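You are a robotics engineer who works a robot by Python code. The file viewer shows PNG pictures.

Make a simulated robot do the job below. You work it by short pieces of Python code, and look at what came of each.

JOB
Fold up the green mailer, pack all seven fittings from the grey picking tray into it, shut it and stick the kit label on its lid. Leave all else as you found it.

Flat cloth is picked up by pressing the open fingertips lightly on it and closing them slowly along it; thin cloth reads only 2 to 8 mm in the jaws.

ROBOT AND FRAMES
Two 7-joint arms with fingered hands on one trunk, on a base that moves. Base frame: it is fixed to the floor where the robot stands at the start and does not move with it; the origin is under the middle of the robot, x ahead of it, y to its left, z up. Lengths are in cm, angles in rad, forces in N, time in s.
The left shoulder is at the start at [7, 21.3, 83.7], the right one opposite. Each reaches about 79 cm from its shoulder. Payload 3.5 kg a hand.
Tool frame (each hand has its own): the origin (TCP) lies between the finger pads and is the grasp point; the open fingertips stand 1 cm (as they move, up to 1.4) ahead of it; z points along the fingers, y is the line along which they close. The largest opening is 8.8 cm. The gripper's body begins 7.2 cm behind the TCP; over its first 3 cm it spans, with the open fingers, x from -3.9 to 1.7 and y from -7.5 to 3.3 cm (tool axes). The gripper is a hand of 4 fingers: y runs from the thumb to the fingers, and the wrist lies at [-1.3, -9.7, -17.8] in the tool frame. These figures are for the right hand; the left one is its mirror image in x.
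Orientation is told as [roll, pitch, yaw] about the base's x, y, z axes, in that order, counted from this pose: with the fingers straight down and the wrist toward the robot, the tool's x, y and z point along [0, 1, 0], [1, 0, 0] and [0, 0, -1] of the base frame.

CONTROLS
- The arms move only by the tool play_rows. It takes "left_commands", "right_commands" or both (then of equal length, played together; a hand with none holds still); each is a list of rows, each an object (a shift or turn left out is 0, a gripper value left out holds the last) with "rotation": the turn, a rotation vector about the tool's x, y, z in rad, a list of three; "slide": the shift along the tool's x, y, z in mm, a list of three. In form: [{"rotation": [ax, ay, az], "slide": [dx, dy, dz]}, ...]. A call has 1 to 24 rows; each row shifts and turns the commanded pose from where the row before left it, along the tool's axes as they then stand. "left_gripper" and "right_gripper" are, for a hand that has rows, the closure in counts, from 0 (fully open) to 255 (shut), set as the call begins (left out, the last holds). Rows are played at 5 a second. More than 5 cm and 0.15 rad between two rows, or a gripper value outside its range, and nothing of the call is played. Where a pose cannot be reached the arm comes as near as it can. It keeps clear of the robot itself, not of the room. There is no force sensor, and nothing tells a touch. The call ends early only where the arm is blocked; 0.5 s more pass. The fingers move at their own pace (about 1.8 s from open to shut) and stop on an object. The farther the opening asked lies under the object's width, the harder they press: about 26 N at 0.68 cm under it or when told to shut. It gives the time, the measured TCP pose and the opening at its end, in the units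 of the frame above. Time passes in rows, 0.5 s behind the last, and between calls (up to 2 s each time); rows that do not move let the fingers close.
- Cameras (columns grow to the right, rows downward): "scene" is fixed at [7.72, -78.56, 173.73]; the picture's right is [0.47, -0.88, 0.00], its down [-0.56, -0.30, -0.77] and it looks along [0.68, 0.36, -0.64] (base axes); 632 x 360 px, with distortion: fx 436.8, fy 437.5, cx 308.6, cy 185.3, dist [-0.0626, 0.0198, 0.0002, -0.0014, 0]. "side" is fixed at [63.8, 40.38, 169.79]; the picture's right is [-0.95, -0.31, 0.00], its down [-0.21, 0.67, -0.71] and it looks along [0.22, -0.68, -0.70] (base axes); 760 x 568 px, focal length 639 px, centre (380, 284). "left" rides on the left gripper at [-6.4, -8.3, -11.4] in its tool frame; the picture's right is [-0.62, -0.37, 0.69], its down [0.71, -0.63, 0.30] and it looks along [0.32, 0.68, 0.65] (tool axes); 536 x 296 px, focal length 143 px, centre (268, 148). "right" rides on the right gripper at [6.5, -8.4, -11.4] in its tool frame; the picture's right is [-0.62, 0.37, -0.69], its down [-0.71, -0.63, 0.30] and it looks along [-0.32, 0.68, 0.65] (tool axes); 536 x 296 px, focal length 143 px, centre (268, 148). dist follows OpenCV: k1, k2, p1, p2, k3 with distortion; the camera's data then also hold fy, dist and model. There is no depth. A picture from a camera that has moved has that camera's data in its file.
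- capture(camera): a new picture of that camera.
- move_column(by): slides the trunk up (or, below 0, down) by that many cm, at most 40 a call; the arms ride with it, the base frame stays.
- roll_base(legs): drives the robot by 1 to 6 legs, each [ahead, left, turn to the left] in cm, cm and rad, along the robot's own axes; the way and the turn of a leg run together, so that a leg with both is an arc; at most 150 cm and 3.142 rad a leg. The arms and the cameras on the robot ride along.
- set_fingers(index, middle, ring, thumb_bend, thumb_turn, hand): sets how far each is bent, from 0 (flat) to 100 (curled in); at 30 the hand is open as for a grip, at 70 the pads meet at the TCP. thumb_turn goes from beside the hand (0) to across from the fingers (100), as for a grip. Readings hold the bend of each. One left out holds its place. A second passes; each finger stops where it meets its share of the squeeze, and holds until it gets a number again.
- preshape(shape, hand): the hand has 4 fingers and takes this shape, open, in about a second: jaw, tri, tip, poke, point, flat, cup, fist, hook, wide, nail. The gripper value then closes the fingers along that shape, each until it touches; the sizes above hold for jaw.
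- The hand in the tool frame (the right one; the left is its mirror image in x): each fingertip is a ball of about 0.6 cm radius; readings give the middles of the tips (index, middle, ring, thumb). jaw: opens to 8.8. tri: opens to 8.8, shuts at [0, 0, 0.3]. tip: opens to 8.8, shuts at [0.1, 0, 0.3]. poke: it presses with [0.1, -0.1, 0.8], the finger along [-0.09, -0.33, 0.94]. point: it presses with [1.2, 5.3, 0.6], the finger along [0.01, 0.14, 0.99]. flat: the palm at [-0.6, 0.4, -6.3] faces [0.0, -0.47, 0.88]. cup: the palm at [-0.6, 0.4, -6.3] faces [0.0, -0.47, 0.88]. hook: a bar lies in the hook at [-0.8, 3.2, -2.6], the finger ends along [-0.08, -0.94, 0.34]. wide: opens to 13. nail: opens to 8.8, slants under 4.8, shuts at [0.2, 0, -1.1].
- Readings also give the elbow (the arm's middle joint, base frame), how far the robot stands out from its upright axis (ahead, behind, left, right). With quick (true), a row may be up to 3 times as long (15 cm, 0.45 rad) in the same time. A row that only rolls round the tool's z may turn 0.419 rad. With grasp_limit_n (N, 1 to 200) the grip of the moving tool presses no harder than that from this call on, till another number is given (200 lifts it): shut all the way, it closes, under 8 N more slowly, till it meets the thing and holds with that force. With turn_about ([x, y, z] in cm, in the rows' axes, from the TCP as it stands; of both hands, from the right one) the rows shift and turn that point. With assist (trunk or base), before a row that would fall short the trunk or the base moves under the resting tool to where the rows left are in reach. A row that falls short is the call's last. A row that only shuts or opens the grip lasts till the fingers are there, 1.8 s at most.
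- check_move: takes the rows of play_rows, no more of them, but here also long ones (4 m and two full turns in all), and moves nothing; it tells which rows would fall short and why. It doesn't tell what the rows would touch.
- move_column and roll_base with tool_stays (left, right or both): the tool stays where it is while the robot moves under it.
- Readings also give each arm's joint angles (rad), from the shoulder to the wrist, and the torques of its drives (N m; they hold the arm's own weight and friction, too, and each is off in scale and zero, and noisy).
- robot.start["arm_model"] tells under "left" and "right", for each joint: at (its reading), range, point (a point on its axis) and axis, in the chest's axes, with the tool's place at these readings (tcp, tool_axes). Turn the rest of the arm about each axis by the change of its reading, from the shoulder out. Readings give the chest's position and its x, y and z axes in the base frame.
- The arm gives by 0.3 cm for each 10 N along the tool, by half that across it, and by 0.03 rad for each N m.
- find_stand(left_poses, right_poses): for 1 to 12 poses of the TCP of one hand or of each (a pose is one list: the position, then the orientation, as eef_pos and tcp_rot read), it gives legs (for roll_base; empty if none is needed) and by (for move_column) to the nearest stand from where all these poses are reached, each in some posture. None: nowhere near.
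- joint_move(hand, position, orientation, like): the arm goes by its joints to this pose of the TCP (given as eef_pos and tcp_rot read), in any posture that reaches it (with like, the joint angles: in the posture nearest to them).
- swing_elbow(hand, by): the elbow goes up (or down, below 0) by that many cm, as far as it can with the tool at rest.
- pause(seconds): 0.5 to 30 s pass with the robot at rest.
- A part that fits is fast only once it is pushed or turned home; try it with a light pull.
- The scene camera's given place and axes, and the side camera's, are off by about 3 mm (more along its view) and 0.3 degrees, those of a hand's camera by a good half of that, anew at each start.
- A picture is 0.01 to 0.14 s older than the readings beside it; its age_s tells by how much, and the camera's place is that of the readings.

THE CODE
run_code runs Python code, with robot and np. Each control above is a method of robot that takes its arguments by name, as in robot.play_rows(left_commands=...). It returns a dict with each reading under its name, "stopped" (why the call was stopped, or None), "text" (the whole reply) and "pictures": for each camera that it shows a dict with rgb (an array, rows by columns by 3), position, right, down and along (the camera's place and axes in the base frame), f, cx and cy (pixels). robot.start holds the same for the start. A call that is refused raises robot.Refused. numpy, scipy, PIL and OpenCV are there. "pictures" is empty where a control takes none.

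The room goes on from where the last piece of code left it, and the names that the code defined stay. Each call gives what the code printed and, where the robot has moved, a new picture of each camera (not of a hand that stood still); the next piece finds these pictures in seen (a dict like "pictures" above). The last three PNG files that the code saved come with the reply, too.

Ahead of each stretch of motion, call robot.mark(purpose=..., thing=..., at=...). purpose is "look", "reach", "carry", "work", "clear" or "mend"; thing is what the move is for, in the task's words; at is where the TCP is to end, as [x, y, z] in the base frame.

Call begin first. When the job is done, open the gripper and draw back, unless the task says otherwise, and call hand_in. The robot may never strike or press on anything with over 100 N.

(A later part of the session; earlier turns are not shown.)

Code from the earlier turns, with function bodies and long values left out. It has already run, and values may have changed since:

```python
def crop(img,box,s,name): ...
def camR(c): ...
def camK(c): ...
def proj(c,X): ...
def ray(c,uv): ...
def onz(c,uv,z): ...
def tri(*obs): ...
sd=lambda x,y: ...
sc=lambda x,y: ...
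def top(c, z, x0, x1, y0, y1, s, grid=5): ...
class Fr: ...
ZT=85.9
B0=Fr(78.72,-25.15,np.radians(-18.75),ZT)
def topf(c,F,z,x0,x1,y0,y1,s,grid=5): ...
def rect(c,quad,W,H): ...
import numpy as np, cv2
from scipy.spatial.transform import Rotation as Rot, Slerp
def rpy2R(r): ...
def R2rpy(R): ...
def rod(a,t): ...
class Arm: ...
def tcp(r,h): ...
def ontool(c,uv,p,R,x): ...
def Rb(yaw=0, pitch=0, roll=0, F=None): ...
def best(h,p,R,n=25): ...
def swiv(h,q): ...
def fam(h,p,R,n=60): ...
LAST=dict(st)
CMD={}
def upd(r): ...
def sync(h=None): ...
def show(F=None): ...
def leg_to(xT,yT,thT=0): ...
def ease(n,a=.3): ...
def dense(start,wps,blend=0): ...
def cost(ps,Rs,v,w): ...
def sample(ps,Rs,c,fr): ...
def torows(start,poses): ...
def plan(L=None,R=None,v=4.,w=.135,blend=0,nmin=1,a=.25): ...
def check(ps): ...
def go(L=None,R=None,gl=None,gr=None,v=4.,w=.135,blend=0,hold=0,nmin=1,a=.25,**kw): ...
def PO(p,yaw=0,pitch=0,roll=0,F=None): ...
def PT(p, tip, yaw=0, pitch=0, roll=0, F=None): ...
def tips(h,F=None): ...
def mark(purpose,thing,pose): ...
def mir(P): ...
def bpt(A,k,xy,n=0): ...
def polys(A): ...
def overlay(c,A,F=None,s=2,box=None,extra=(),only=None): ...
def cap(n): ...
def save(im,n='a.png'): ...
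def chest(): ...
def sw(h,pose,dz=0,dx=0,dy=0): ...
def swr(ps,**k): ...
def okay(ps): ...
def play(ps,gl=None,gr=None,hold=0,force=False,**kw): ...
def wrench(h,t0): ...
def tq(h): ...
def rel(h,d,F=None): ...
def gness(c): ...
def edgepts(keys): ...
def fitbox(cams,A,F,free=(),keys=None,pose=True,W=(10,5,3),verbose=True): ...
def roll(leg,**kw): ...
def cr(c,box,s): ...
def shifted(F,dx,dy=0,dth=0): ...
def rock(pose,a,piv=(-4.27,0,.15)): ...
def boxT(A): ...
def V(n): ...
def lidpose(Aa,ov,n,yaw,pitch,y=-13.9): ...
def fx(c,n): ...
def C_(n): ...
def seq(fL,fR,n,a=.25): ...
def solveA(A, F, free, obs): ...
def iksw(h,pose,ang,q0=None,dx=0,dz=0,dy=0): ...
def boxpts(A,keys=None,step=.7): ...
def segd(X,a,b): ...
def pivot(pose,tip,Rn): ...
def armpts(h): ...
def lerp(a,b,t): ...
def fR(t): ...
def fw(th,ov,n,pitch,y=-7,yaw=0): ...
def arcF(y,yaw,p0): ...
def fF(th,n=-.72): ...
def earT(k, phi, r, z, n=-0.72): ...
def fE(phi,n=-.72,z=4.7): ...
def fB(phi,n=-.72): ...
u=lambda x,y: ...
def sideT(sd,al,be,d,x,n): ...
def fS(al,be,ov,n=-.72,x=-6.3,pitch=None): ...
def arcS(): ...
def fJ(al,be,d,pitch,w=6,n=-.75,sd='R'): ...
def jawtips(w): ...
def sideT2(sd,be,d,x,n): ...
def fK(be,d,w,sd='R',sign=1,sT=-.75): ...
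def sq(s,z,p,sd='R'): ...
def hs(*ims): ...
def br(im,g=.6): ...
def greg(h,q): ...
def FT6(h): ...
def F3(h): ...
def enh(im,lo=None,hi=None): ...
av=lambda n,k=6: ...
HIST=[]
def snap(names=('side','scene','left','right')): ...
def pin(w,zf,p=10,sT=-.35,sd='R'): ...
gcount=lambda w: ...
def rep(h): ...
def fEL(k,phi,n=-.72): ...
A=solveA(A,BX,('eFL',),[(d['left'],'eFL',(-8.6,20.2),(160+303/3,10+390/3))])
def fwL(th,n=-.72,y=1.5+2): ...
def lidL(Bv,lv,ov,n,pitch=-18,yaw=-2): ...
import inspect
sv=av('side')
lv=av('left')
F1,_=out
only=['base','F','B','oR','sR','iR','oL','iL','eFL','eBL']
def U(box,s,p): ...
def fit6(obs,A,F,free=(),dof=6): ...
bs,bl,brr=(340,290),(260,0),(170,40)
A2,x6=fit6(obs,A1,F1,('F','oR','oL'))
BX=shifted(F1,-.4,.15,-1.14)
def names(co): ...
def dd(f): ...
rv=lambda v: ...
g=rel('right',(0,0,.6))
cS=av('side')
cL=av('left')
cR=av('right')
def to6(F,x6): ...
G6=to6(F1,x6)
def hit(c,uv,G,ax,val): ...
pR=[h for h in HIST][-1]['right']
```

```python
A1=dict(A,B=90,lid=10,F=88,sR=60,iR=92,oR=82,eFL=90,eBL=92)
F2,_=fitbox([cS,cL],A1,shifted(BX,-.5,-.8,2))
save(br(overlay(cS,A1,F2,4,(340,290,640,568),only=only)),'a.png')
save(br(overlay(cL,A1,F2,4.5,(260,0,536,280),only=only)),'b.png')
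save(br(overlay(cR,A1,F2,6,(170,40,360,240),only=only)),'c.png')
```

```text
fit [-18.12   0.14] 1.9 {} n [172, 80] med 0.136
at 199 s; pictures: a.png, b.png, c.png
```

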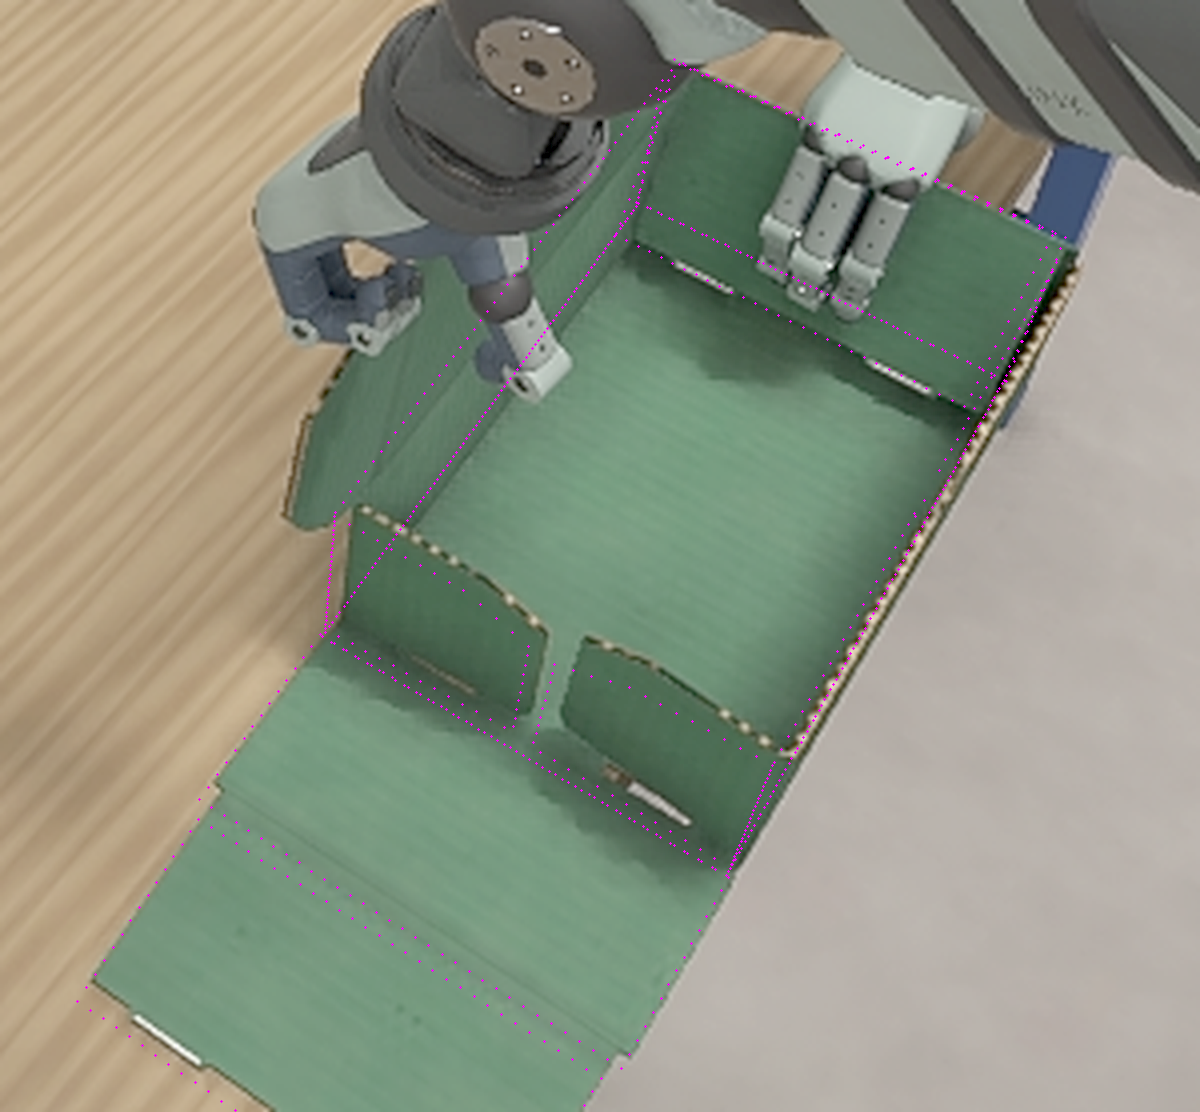

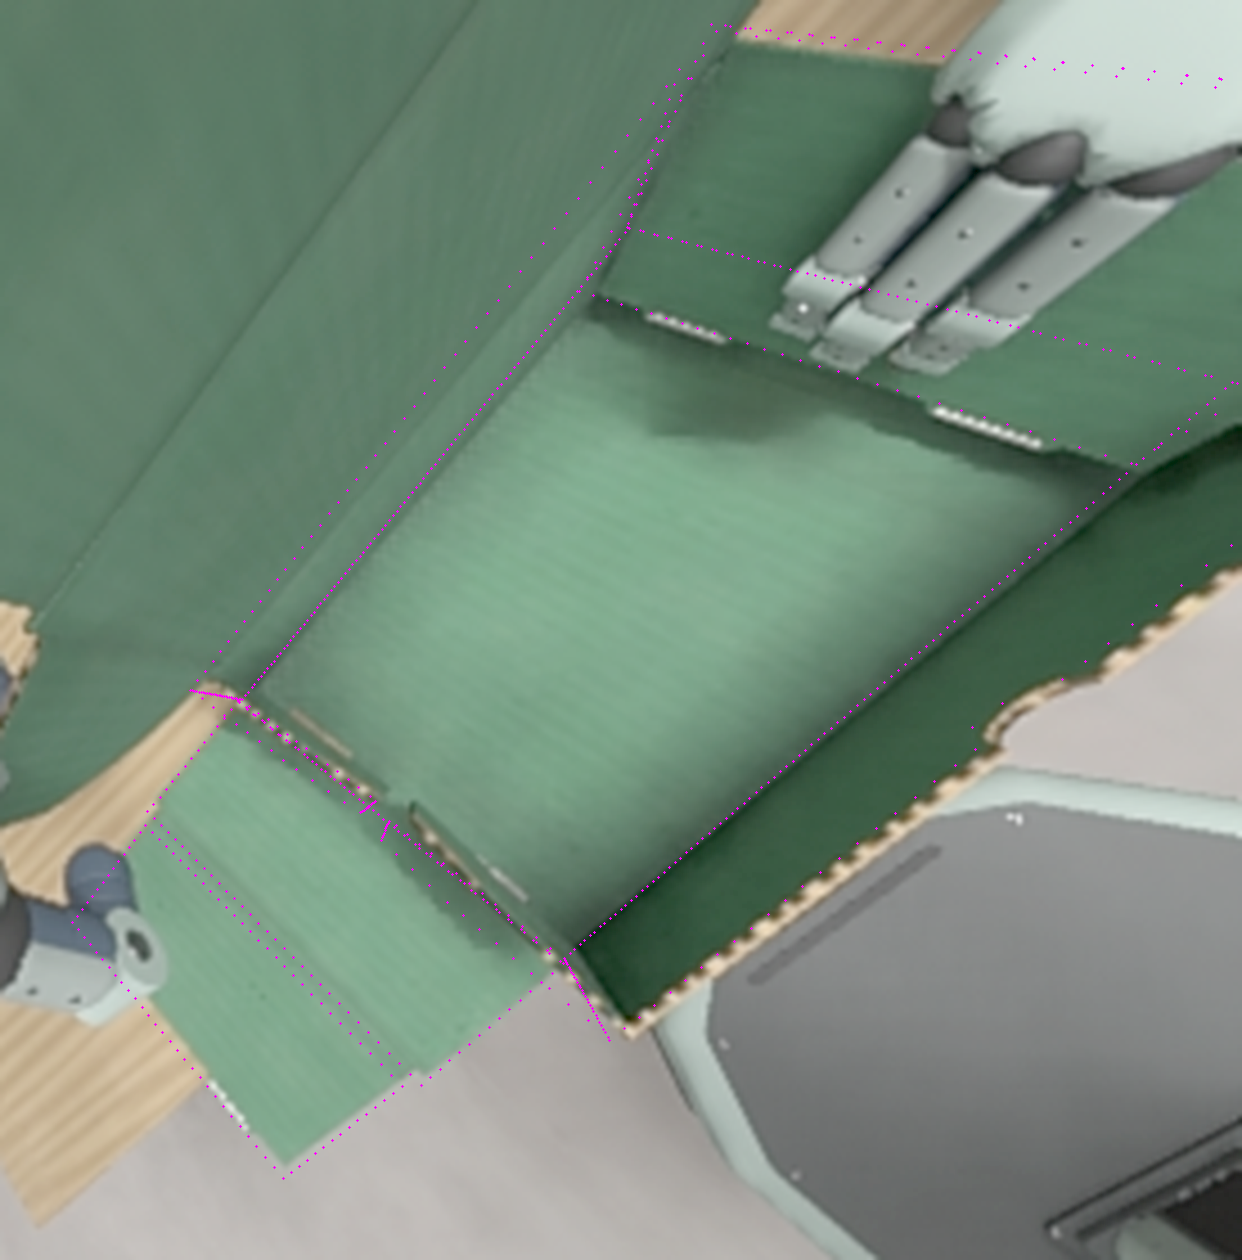

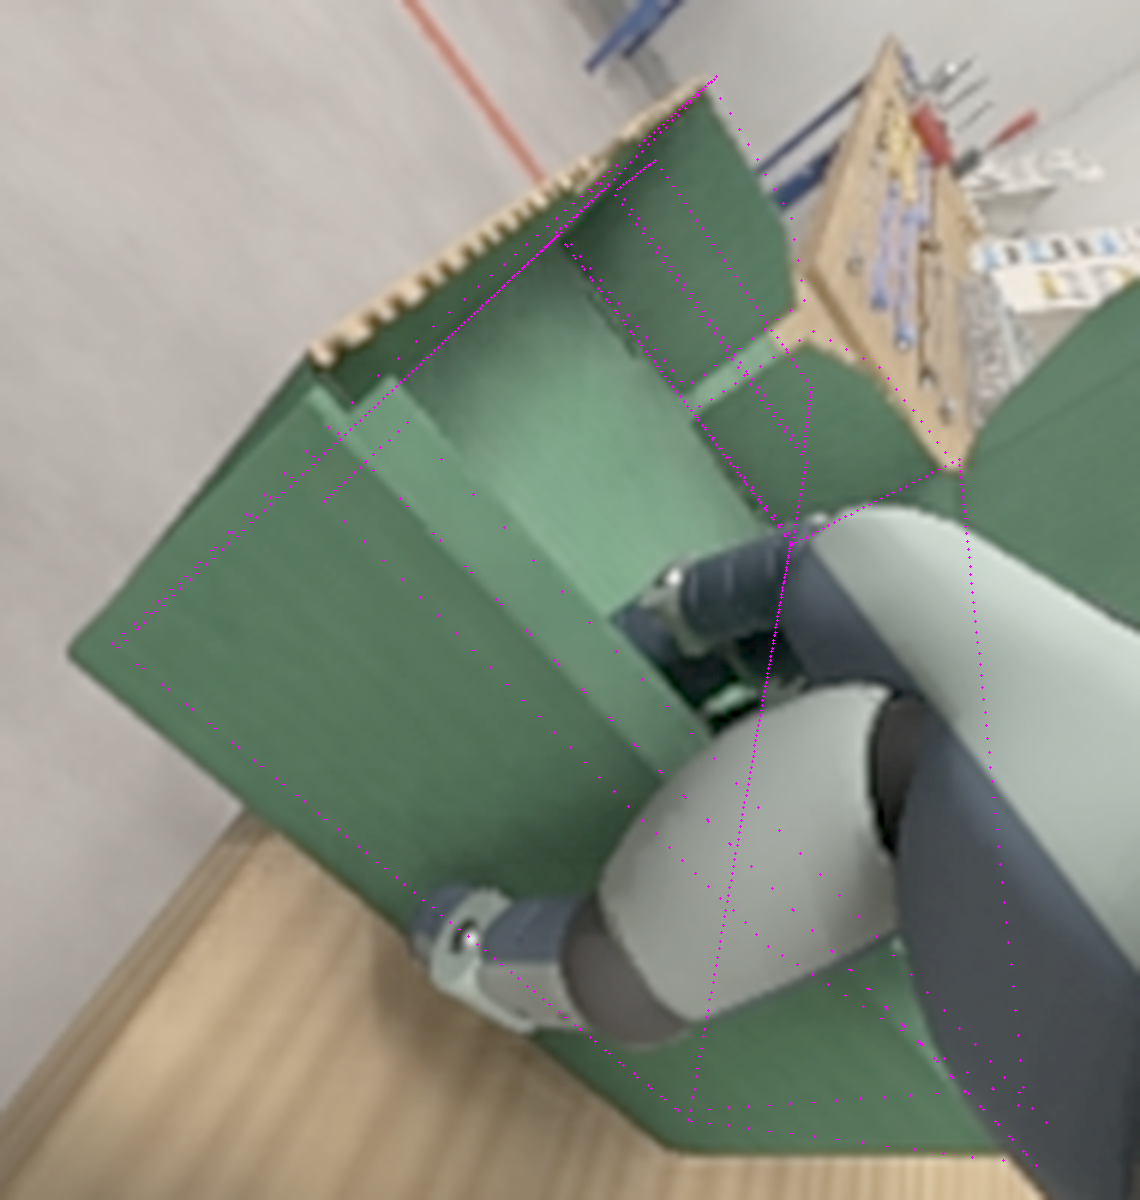

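```python
def OB(c,box,s,L): return [(c,k,xy,U(box,s,p)) for k,xy,p in L]
obs=OB(cS,bs,4,[('F',(-16.03,-12.58),(1077,268)),('F',(-16.03,12.58),(793,757)),('oL',(8.3,20.75),(217,785)),('oL',(-8.3,20.75),(632,1056)),('iL',(7.6,29.03),(91,980)),('base',(-8.2,12.78),(735,872)),('iR',(7.6,-29.03),(634,243)),('iR',(-7.6,-29.03),(980,413)),('iR',(7.9,-21.4),(693,72)),('iR',(-7.9,-21.4),(1062,250))])
obs+=OB(cR,brr,6,[('base',(-8.3,-12.85),(67,655)),('base',(8.3,-12.85),(672,1150)),('F',(-16.03,-12.58),(310,350)),('F',(-16.03,12.58),(703,82)),('oR',(-8.3,-20.75),(312,392)),('iR',(-7.9,-21.4),(392,378))])
obs+=OB(cL,bl,4.5,[('F',(-16.03,12.58),(630,1035)),('oL',(-8.3,20.75),(430,1075)),('iL',(-7.6,29.03),(287,1163)),('oL',(8.3,20.75),(150,810)),('base',(-8.1,12.5),(572,948)),('iR',(7.6,-29.03),(598,296)),('iR',(-7.6,-29.03),(1130,470)),('iR',(7.9,-21.4),(735,42))])
A2,x6=fit6(obs,A1,F2,('F','oR','sR','iR'),dof=3)
A2,x6=fit6(obs,A1,F2,('F','oR','sR','iR','oL'))
F3_=shifted(F2,*x6[:3]); print(B0.l(F3_.w([0,0,0])),np.degrees(F3_.th-B0.th)); print(tips('right',F3_))
```

```text
dx,dy,dth,dz,ry,rx [-0.3  -0.65 -0.84] {'F': np.float64(86.8), 'oR': np.float64(87.4), 'sR': np.float64(72.9), 'iR': np.float64(77.9)}
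res [ 0.3 -1.6 -1.  -0.5 -1.3 -0.6 -0.8 -0.1 -0.8  0.1  0.2 -1.5 -1.6 -0.6 -1.4  0.7 -1.1  0.2 -0.1 -0.6 -0.6 -1.5 -0.  -0.3  0.7 -0.4  1.  -1.8  1.  -1.2 -1.5
  0.6  0.9  0.6 -0.   0.6  0.4  1.5  1.3 -1.8  1.   0.1 -0.3 -0.8  3.5  0.1 -0.8 -0.5]
dx,dy,dth,dz,ry,rx [-0.28 -0.64 -0.79 -0.16 -0.38 -0.33] {'F': np.float64(86.9), 'oR': np.float64(87.8), 'sR': np.float64(61.8), 'iR': np.float64(88.9), 'oL': np.float64(1.1)}
res [ 0.  -0.7 -1.3  1.  -1.4 -0.2 -1.   0.4 -0.8  0.1 -0.2 -0.6 -1.6 -0.8 -1.6  0.8 -1.1  0.2 -0.2 -0.1 -0.9 -0.7 -0.  -0.3 -0.2  0.6 -0.2 -0.8  0.4 -0.8 -1.6
  0.3  0.4  0.2  0.   0.2  0.5  1.3  1.4 -1.8  0.7 -0.4 -0.4 -0.9  2.9  0.1 -0.9 -0.4]
[-18.38  -0.51   0.  ] 1.1119389414290195
[[ -1.6   -9.06   3.71]
 [ -0.21  -9.1    3.77]
 [  1.19  -9.05   4.05]
 [ -1.3  -14.08   3.38]]
at 199 s; pictures: none, as the robot has not moved
```

```python
BX=F3_
g=pin(.8,2.45,7,-.7); print(BX.l(g[0]),BX.l(CMD['right'][0]))
mark('mend','green mailer: right inner wall',g)
r=go(R=[g],gr=255,v=.4,nmin=4,hold=3)
rep('right'); print(LAST['right_bend'],LAST['right_fingertips'])
g=rel('right',(0,0,-.5))
r=go(R=[g],v=.3,nmin=2,hold=1)
rep('right'); print(LAST['right_bend'],LAST['right_fingertips']); show(BX)
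cS=av('side'); cL=av('left'); cR=av('right')
save(br(cr(cS,(480,290,630,420),8)),'a.png')
save(br(cr(cL,(360,0,536,140),7)),'b.png')
save(br(cr(cR,(170,40,360,240),6)),'c.png')
```

```text
[ -0.9  -12.48   2.65] [ -1.05 -11.51   3.87]
w 1.38 finger s,z 1.78 2.62 thumb 0.18 2.66 F [-0.57 -1.62 -2.62] tool y [1.37, 1.39, 1.48, -0.2]
[64.0, 64.0, 63.0, 68.0, 100.0] [[0.62, 1.37, 0.3], [-0.86, 1.39, 0.26], [-2.28, 1.48, -0.08], [0.08, -0.2, 0.04]]
w 1.4 finger s,z 1.75 2.26 thumb 0.15 2.3 F [-0.32 -0.04 -0.82] tool y [1.37, 1.39, 1.48, -0.2]
[64.0, 64.0, 63.0, 68.0, 100.0] [[0.62, 1.37, 0.3], [-0.86, 1.39, 0.26], [-2.28, 1.48, -0.08], [0.08, -0.2, 0.04]]
l [ 4.75 14.52 20.97] rpy [ 0.1 18.  -5.8] w 3.99  err [-0.27 -0.2   0.14] [ 0.1 -0.   0.2] q [ 2.31  0.15  0.46  1.57  0.49 -0.4  -0.24]
r [ -1.08 -12.44   2.36] rpy [ 0.1 -6.8 90. ] w 1.4  err [-0.18  0.04  0.21] [-0.2  0.1  0. ] q [ 1.7   0.47  0.48  1.36 -0.22 -0.62 -1.8 ]
 base [-69.78  -0.34] 0.9 chest 40.4 stopped None t 202.9
at 203 s; pictures: scene, right, side, a.png, b.png, c.png
```

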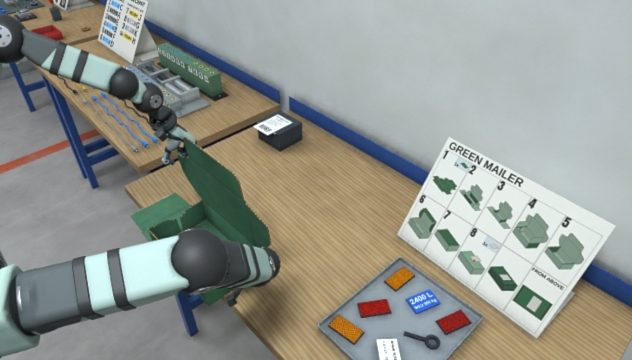

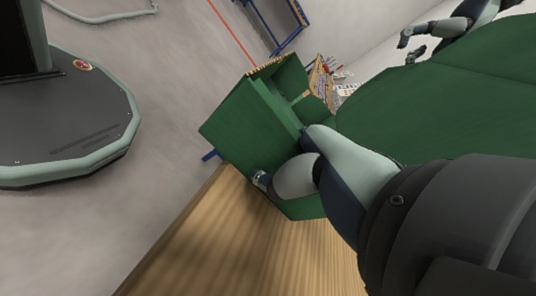

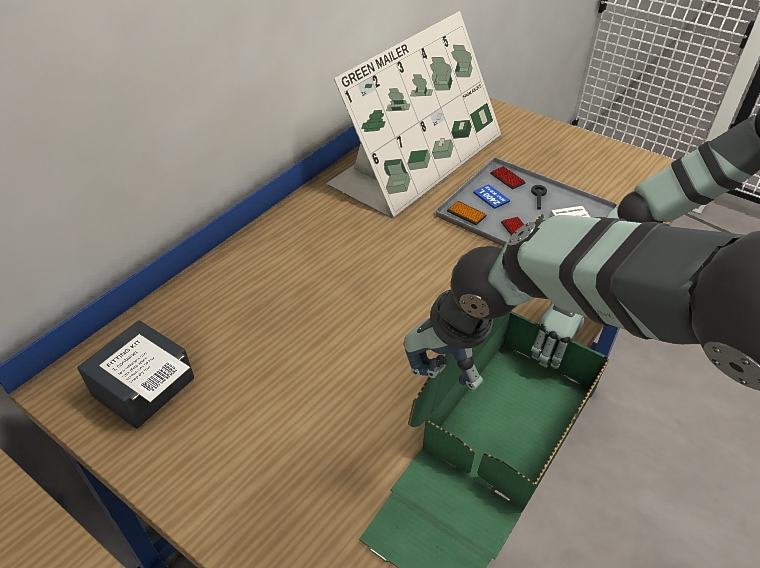

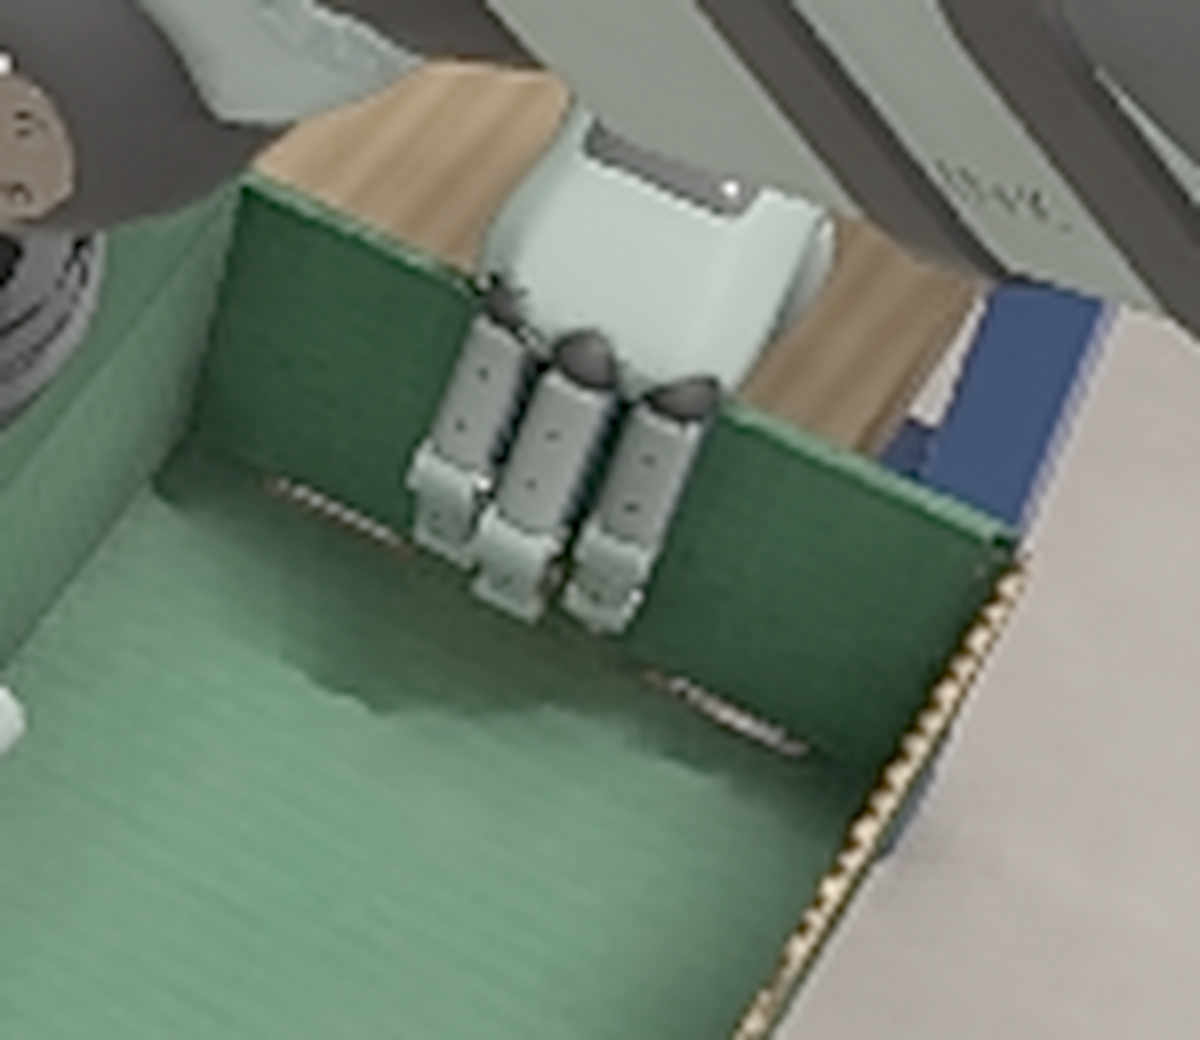

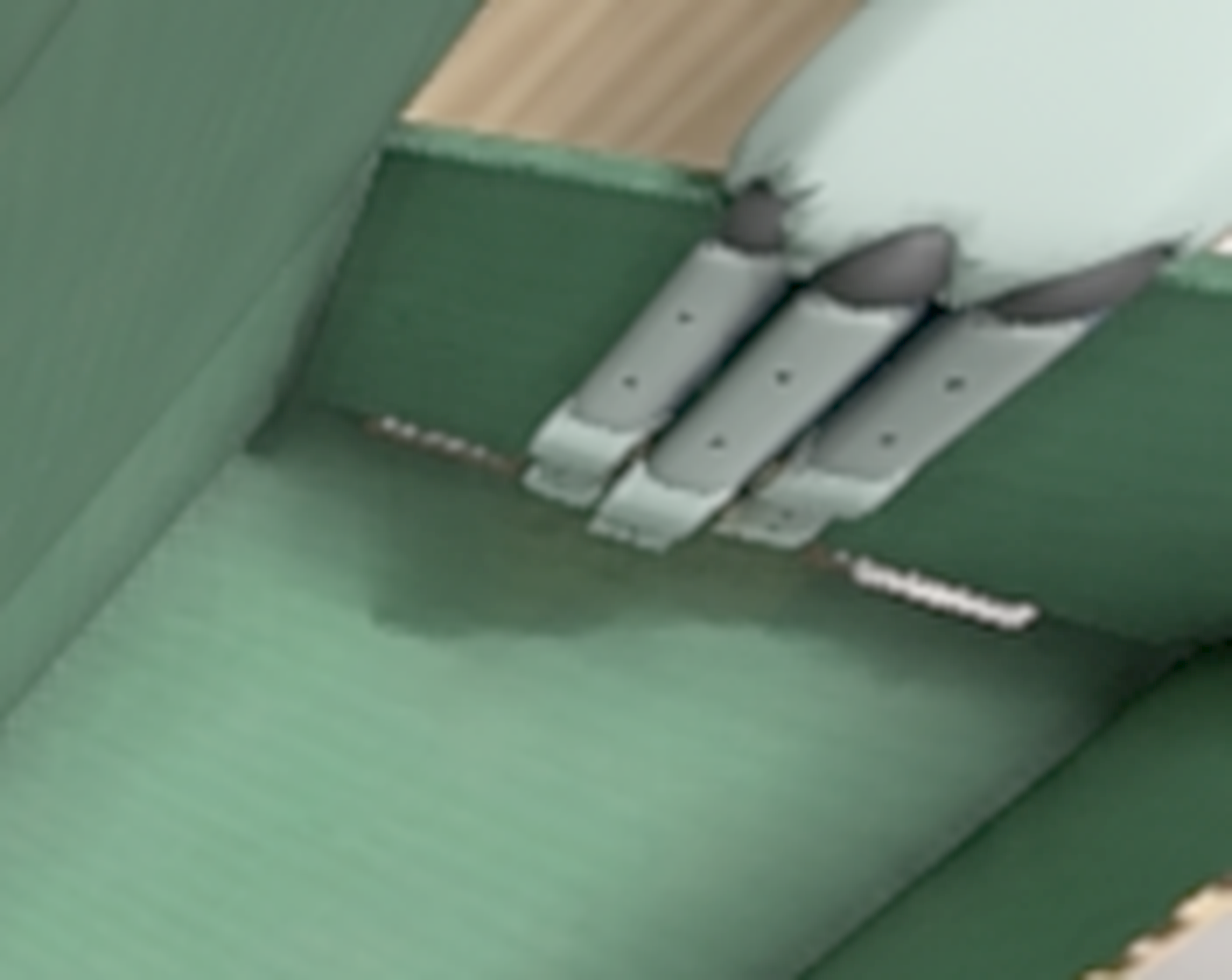

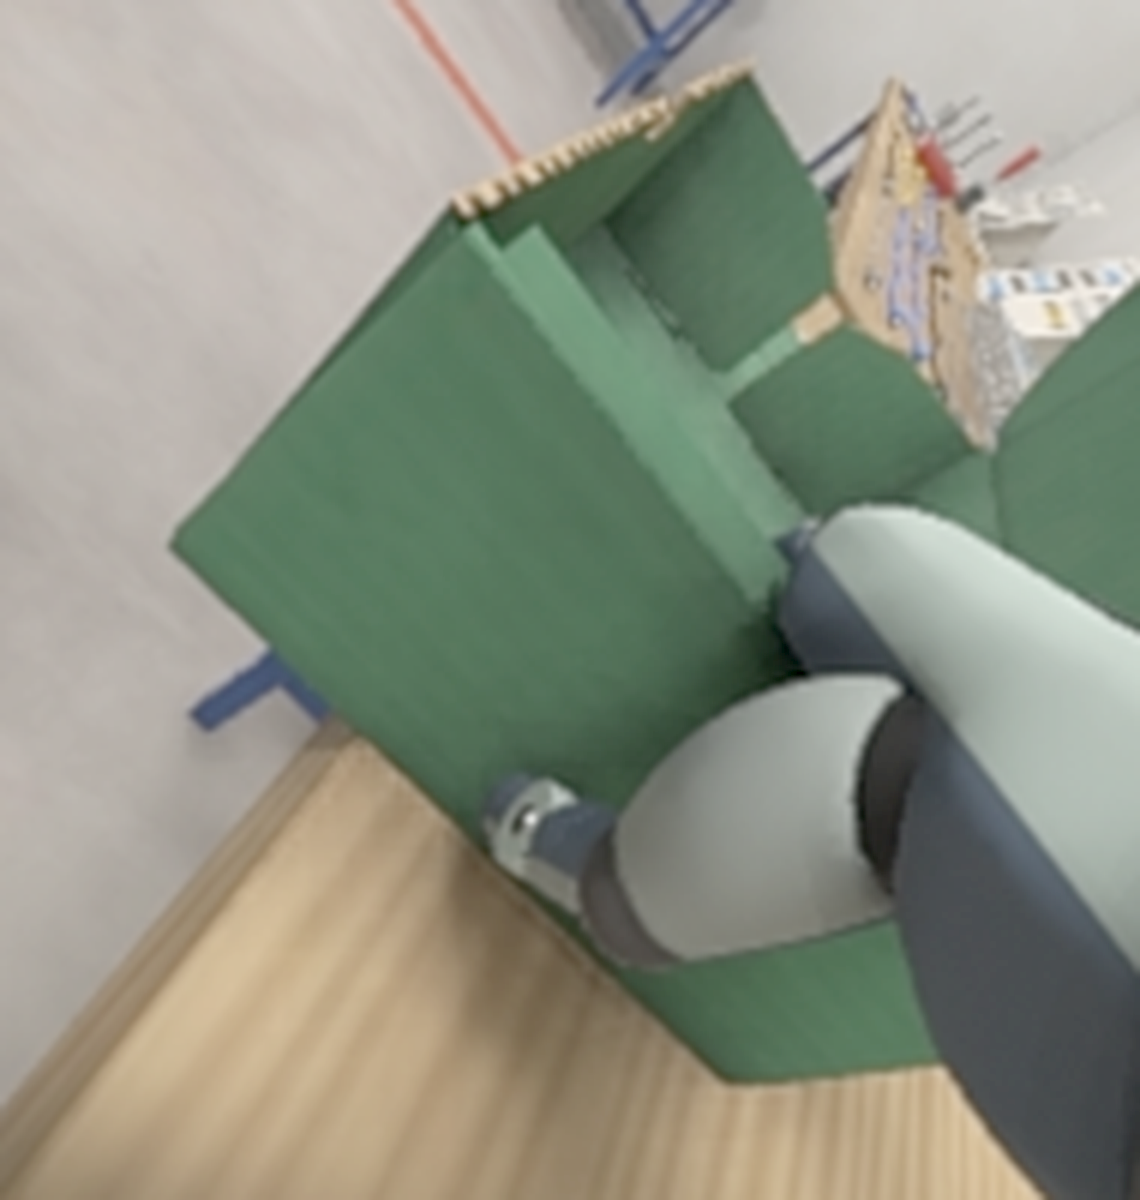

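```python
for i in range(3):
    g=rel('right',(0,0,-.35))
    r=go(R=[g],v=.3,nmin=1,hold=0)
    rep('right'); print(LAST['right_bend'],LAST['right_fingertips'],BX.l(tcp(LAST,'right')[0]),BX.l(g[0]))
    if abs(F3('right')[2])>13: break
cS=av('side'); cL=av('left'); cR=av('right')
save(br(cr(cS,(480,290,630,420),8)),'a.png')
save(br(cr(cL,(360,0,536,140),7)),'b.png')
save(br(cr(cR,(170,40,360,240),6)),'c.png')
```

```text
w 1.38 finger s,z 1.75 2.23 thumb 0.14 2.26 F [-0.79 -0.04  5.66] tool y [1.37, 1.39, 1.53, -0.2]
[64.0, 64.0, 63.0, 68.0, 100.0] [[0.62, 1.37, 0.3], [-0.86, 1.39, 0.26], [-2.15, 1.53, -0.09], [0.08, -0.2, 0.04]] [ -1.07 -12.45   2.32] [ -0.9  -12.48   1.8 ]
w 1.4 finger s,z 1.94 2.2 thumb 0.36 2.07 F [-1.91 -0.89 11.94] tool y [1.26, 1.38, 1.53, -0.2]
[64.0, 65.0, 63.0, 68.0, 100.0] [[0.6, 1.26, 0.25], [-0.89, 1.38, 0.1], [-2.15, 1.53, -0.09], [0.08, -0.2, 0.04]] [ -1.04 -12.23   2.13] [ -0.9  -12.48   1.45]
w 1.42 finger s,z 1.94 2.15 thumb 0.36 2.02 F [-3.03 -2.38 17.41] tool y [1.31, 1.38, 1.53, -0.2]
[65.0, 64.0, 64.0, 67.0, 100.0] [[0.48, 1.31, 0.2], [-0.89, 1.38, 0.1], [-2.15, 1.53, -0.09], [0.08, -0.2, 0.04]] [ -1.04 -12.23   2.08] [ -0.9  -12.48   1.1 ]
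at 205 s; pictures: scene, side, a.png, b.png, c.png
```

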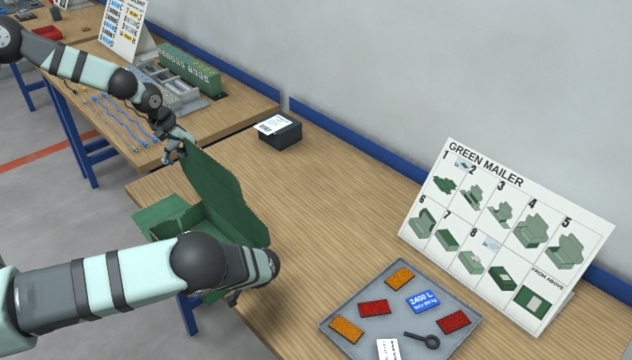

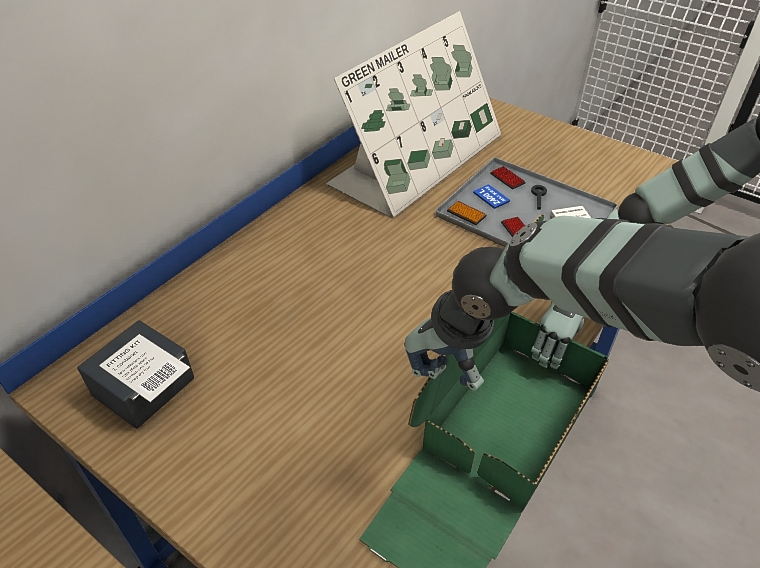

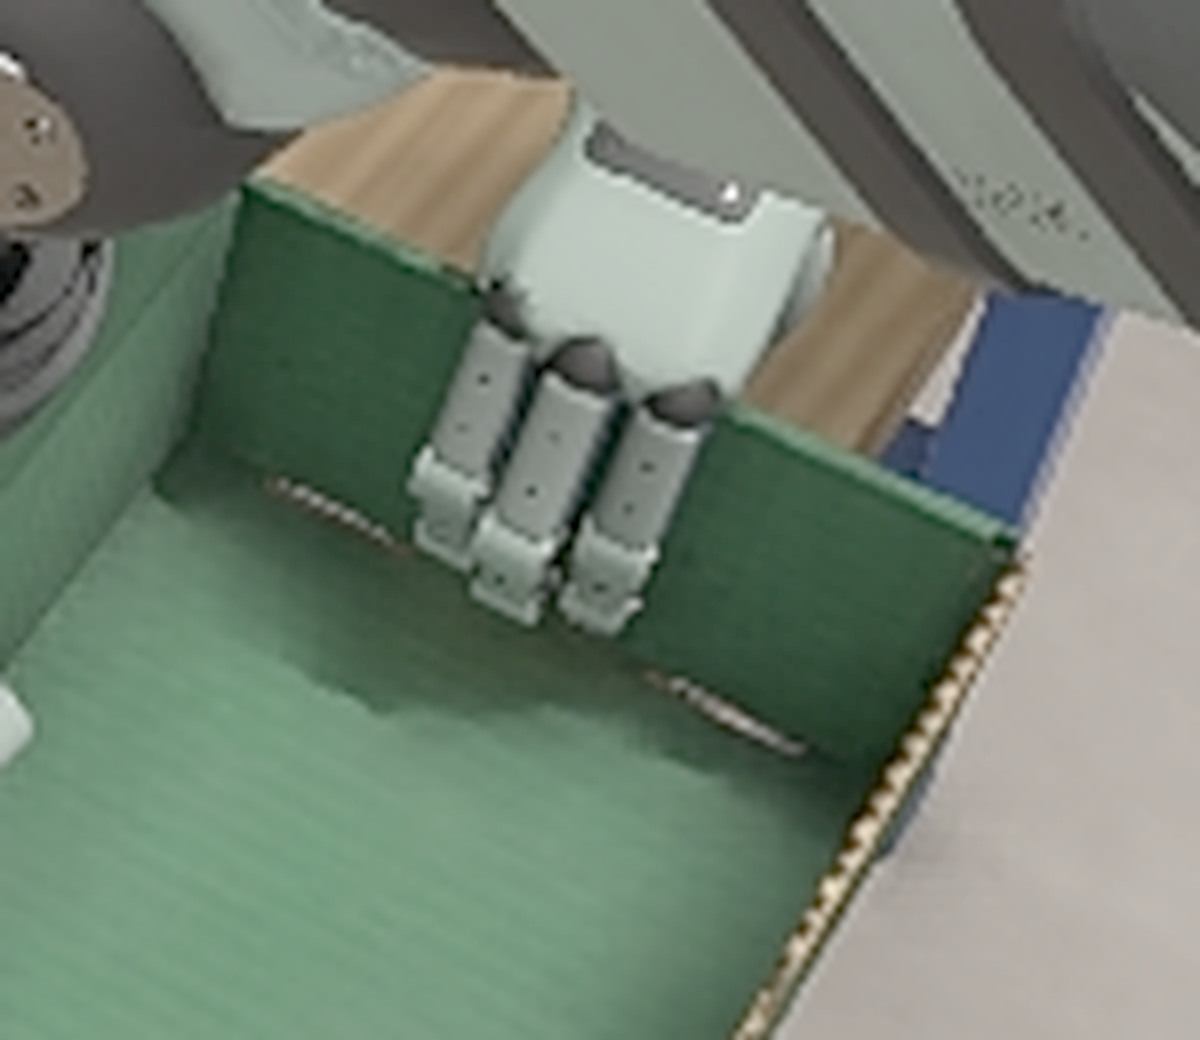

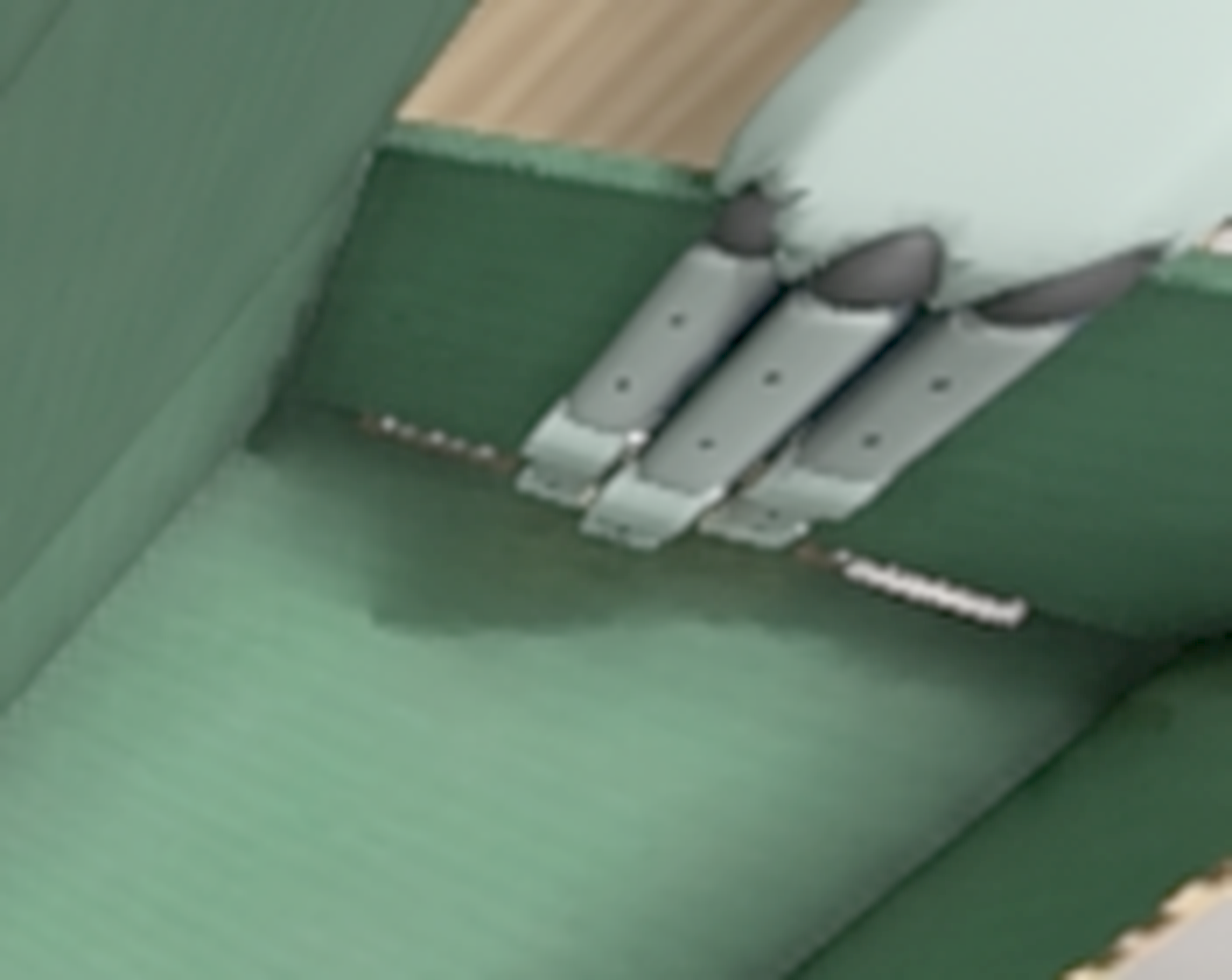

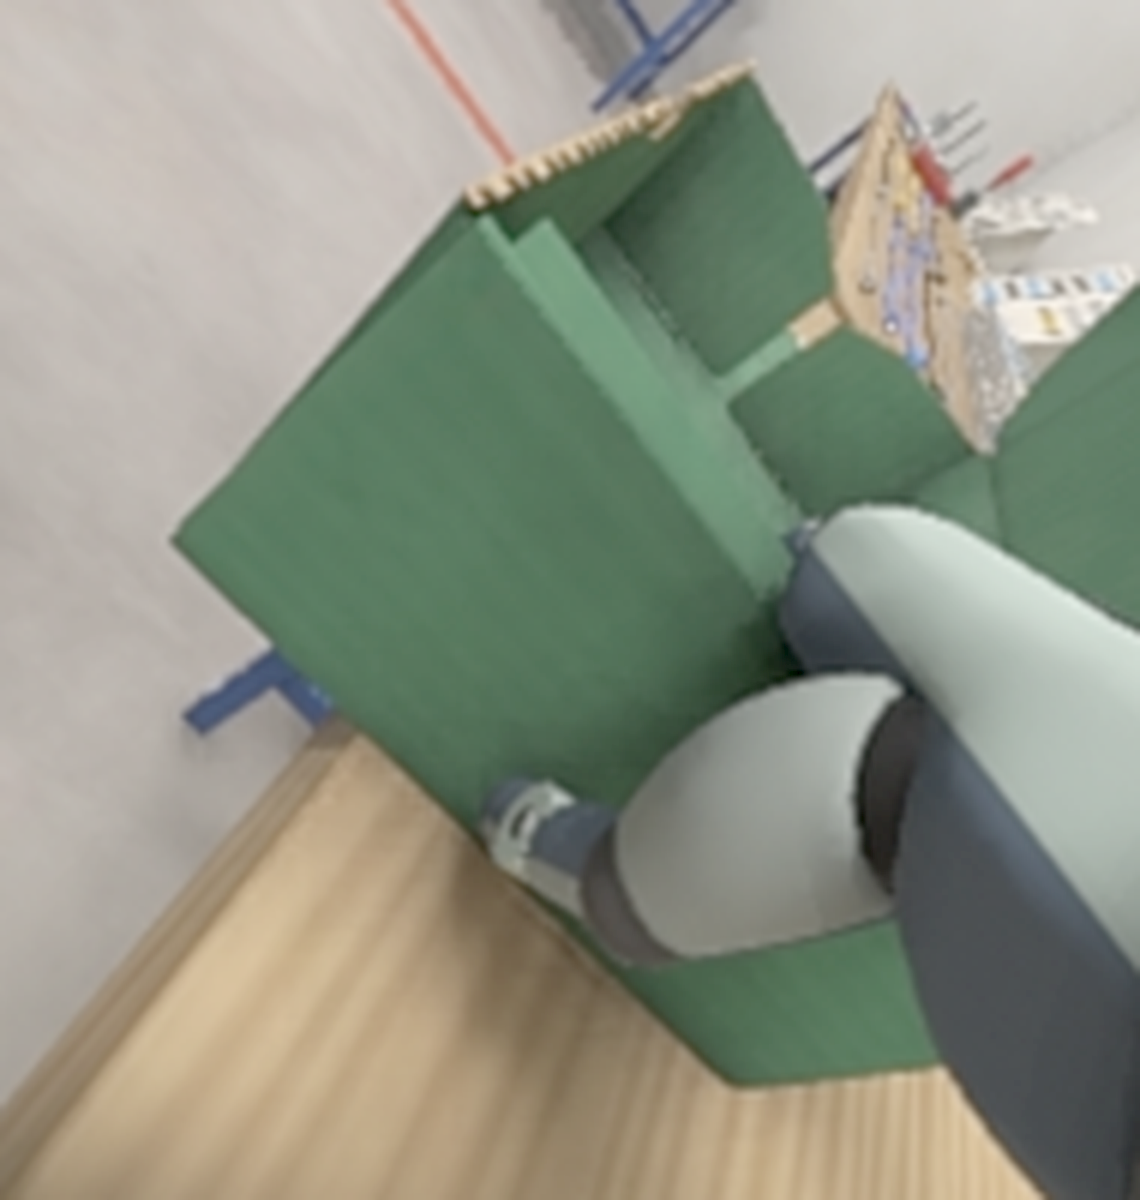

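```python
r=go(R=[CMD['right']],gr=gcount(2.4),nmin=1,hold=1)
rep('right'); print(LAST['right_bend'],LAST['right_fingertips'],BX.l(tcp(LAST,'right')[0]))
cS=av('side'); cL=av('left'); cR=av('right')
save(br(cr(cS,(480,290,630,420),8)),'a.png')
save(br(cr(cL,(360,0,536,140),7)),'b.png')
save(br(cr(cR,(170,40,360,240),6)),'c.png')
```

```text
w 2.23 finger s,z 2.53 1.96 thumb -0.04 1.88 F [-0.95  1.34 11.66] tool y [1.69, 1.83, 1.71, -0.72]
[60.0, 60.0, 61.0, 64.0, 100.0] [[0.51, 1.69, 0.38], [-0.85, 1.83, 0.26], [-2.2, 1.71, 0.04], [0.13, -0.72, 0.01]] [ -1.01 -12.1    1.98]
at 207 s; pictures: scene, right, side, a.png, b.png, c.png
```

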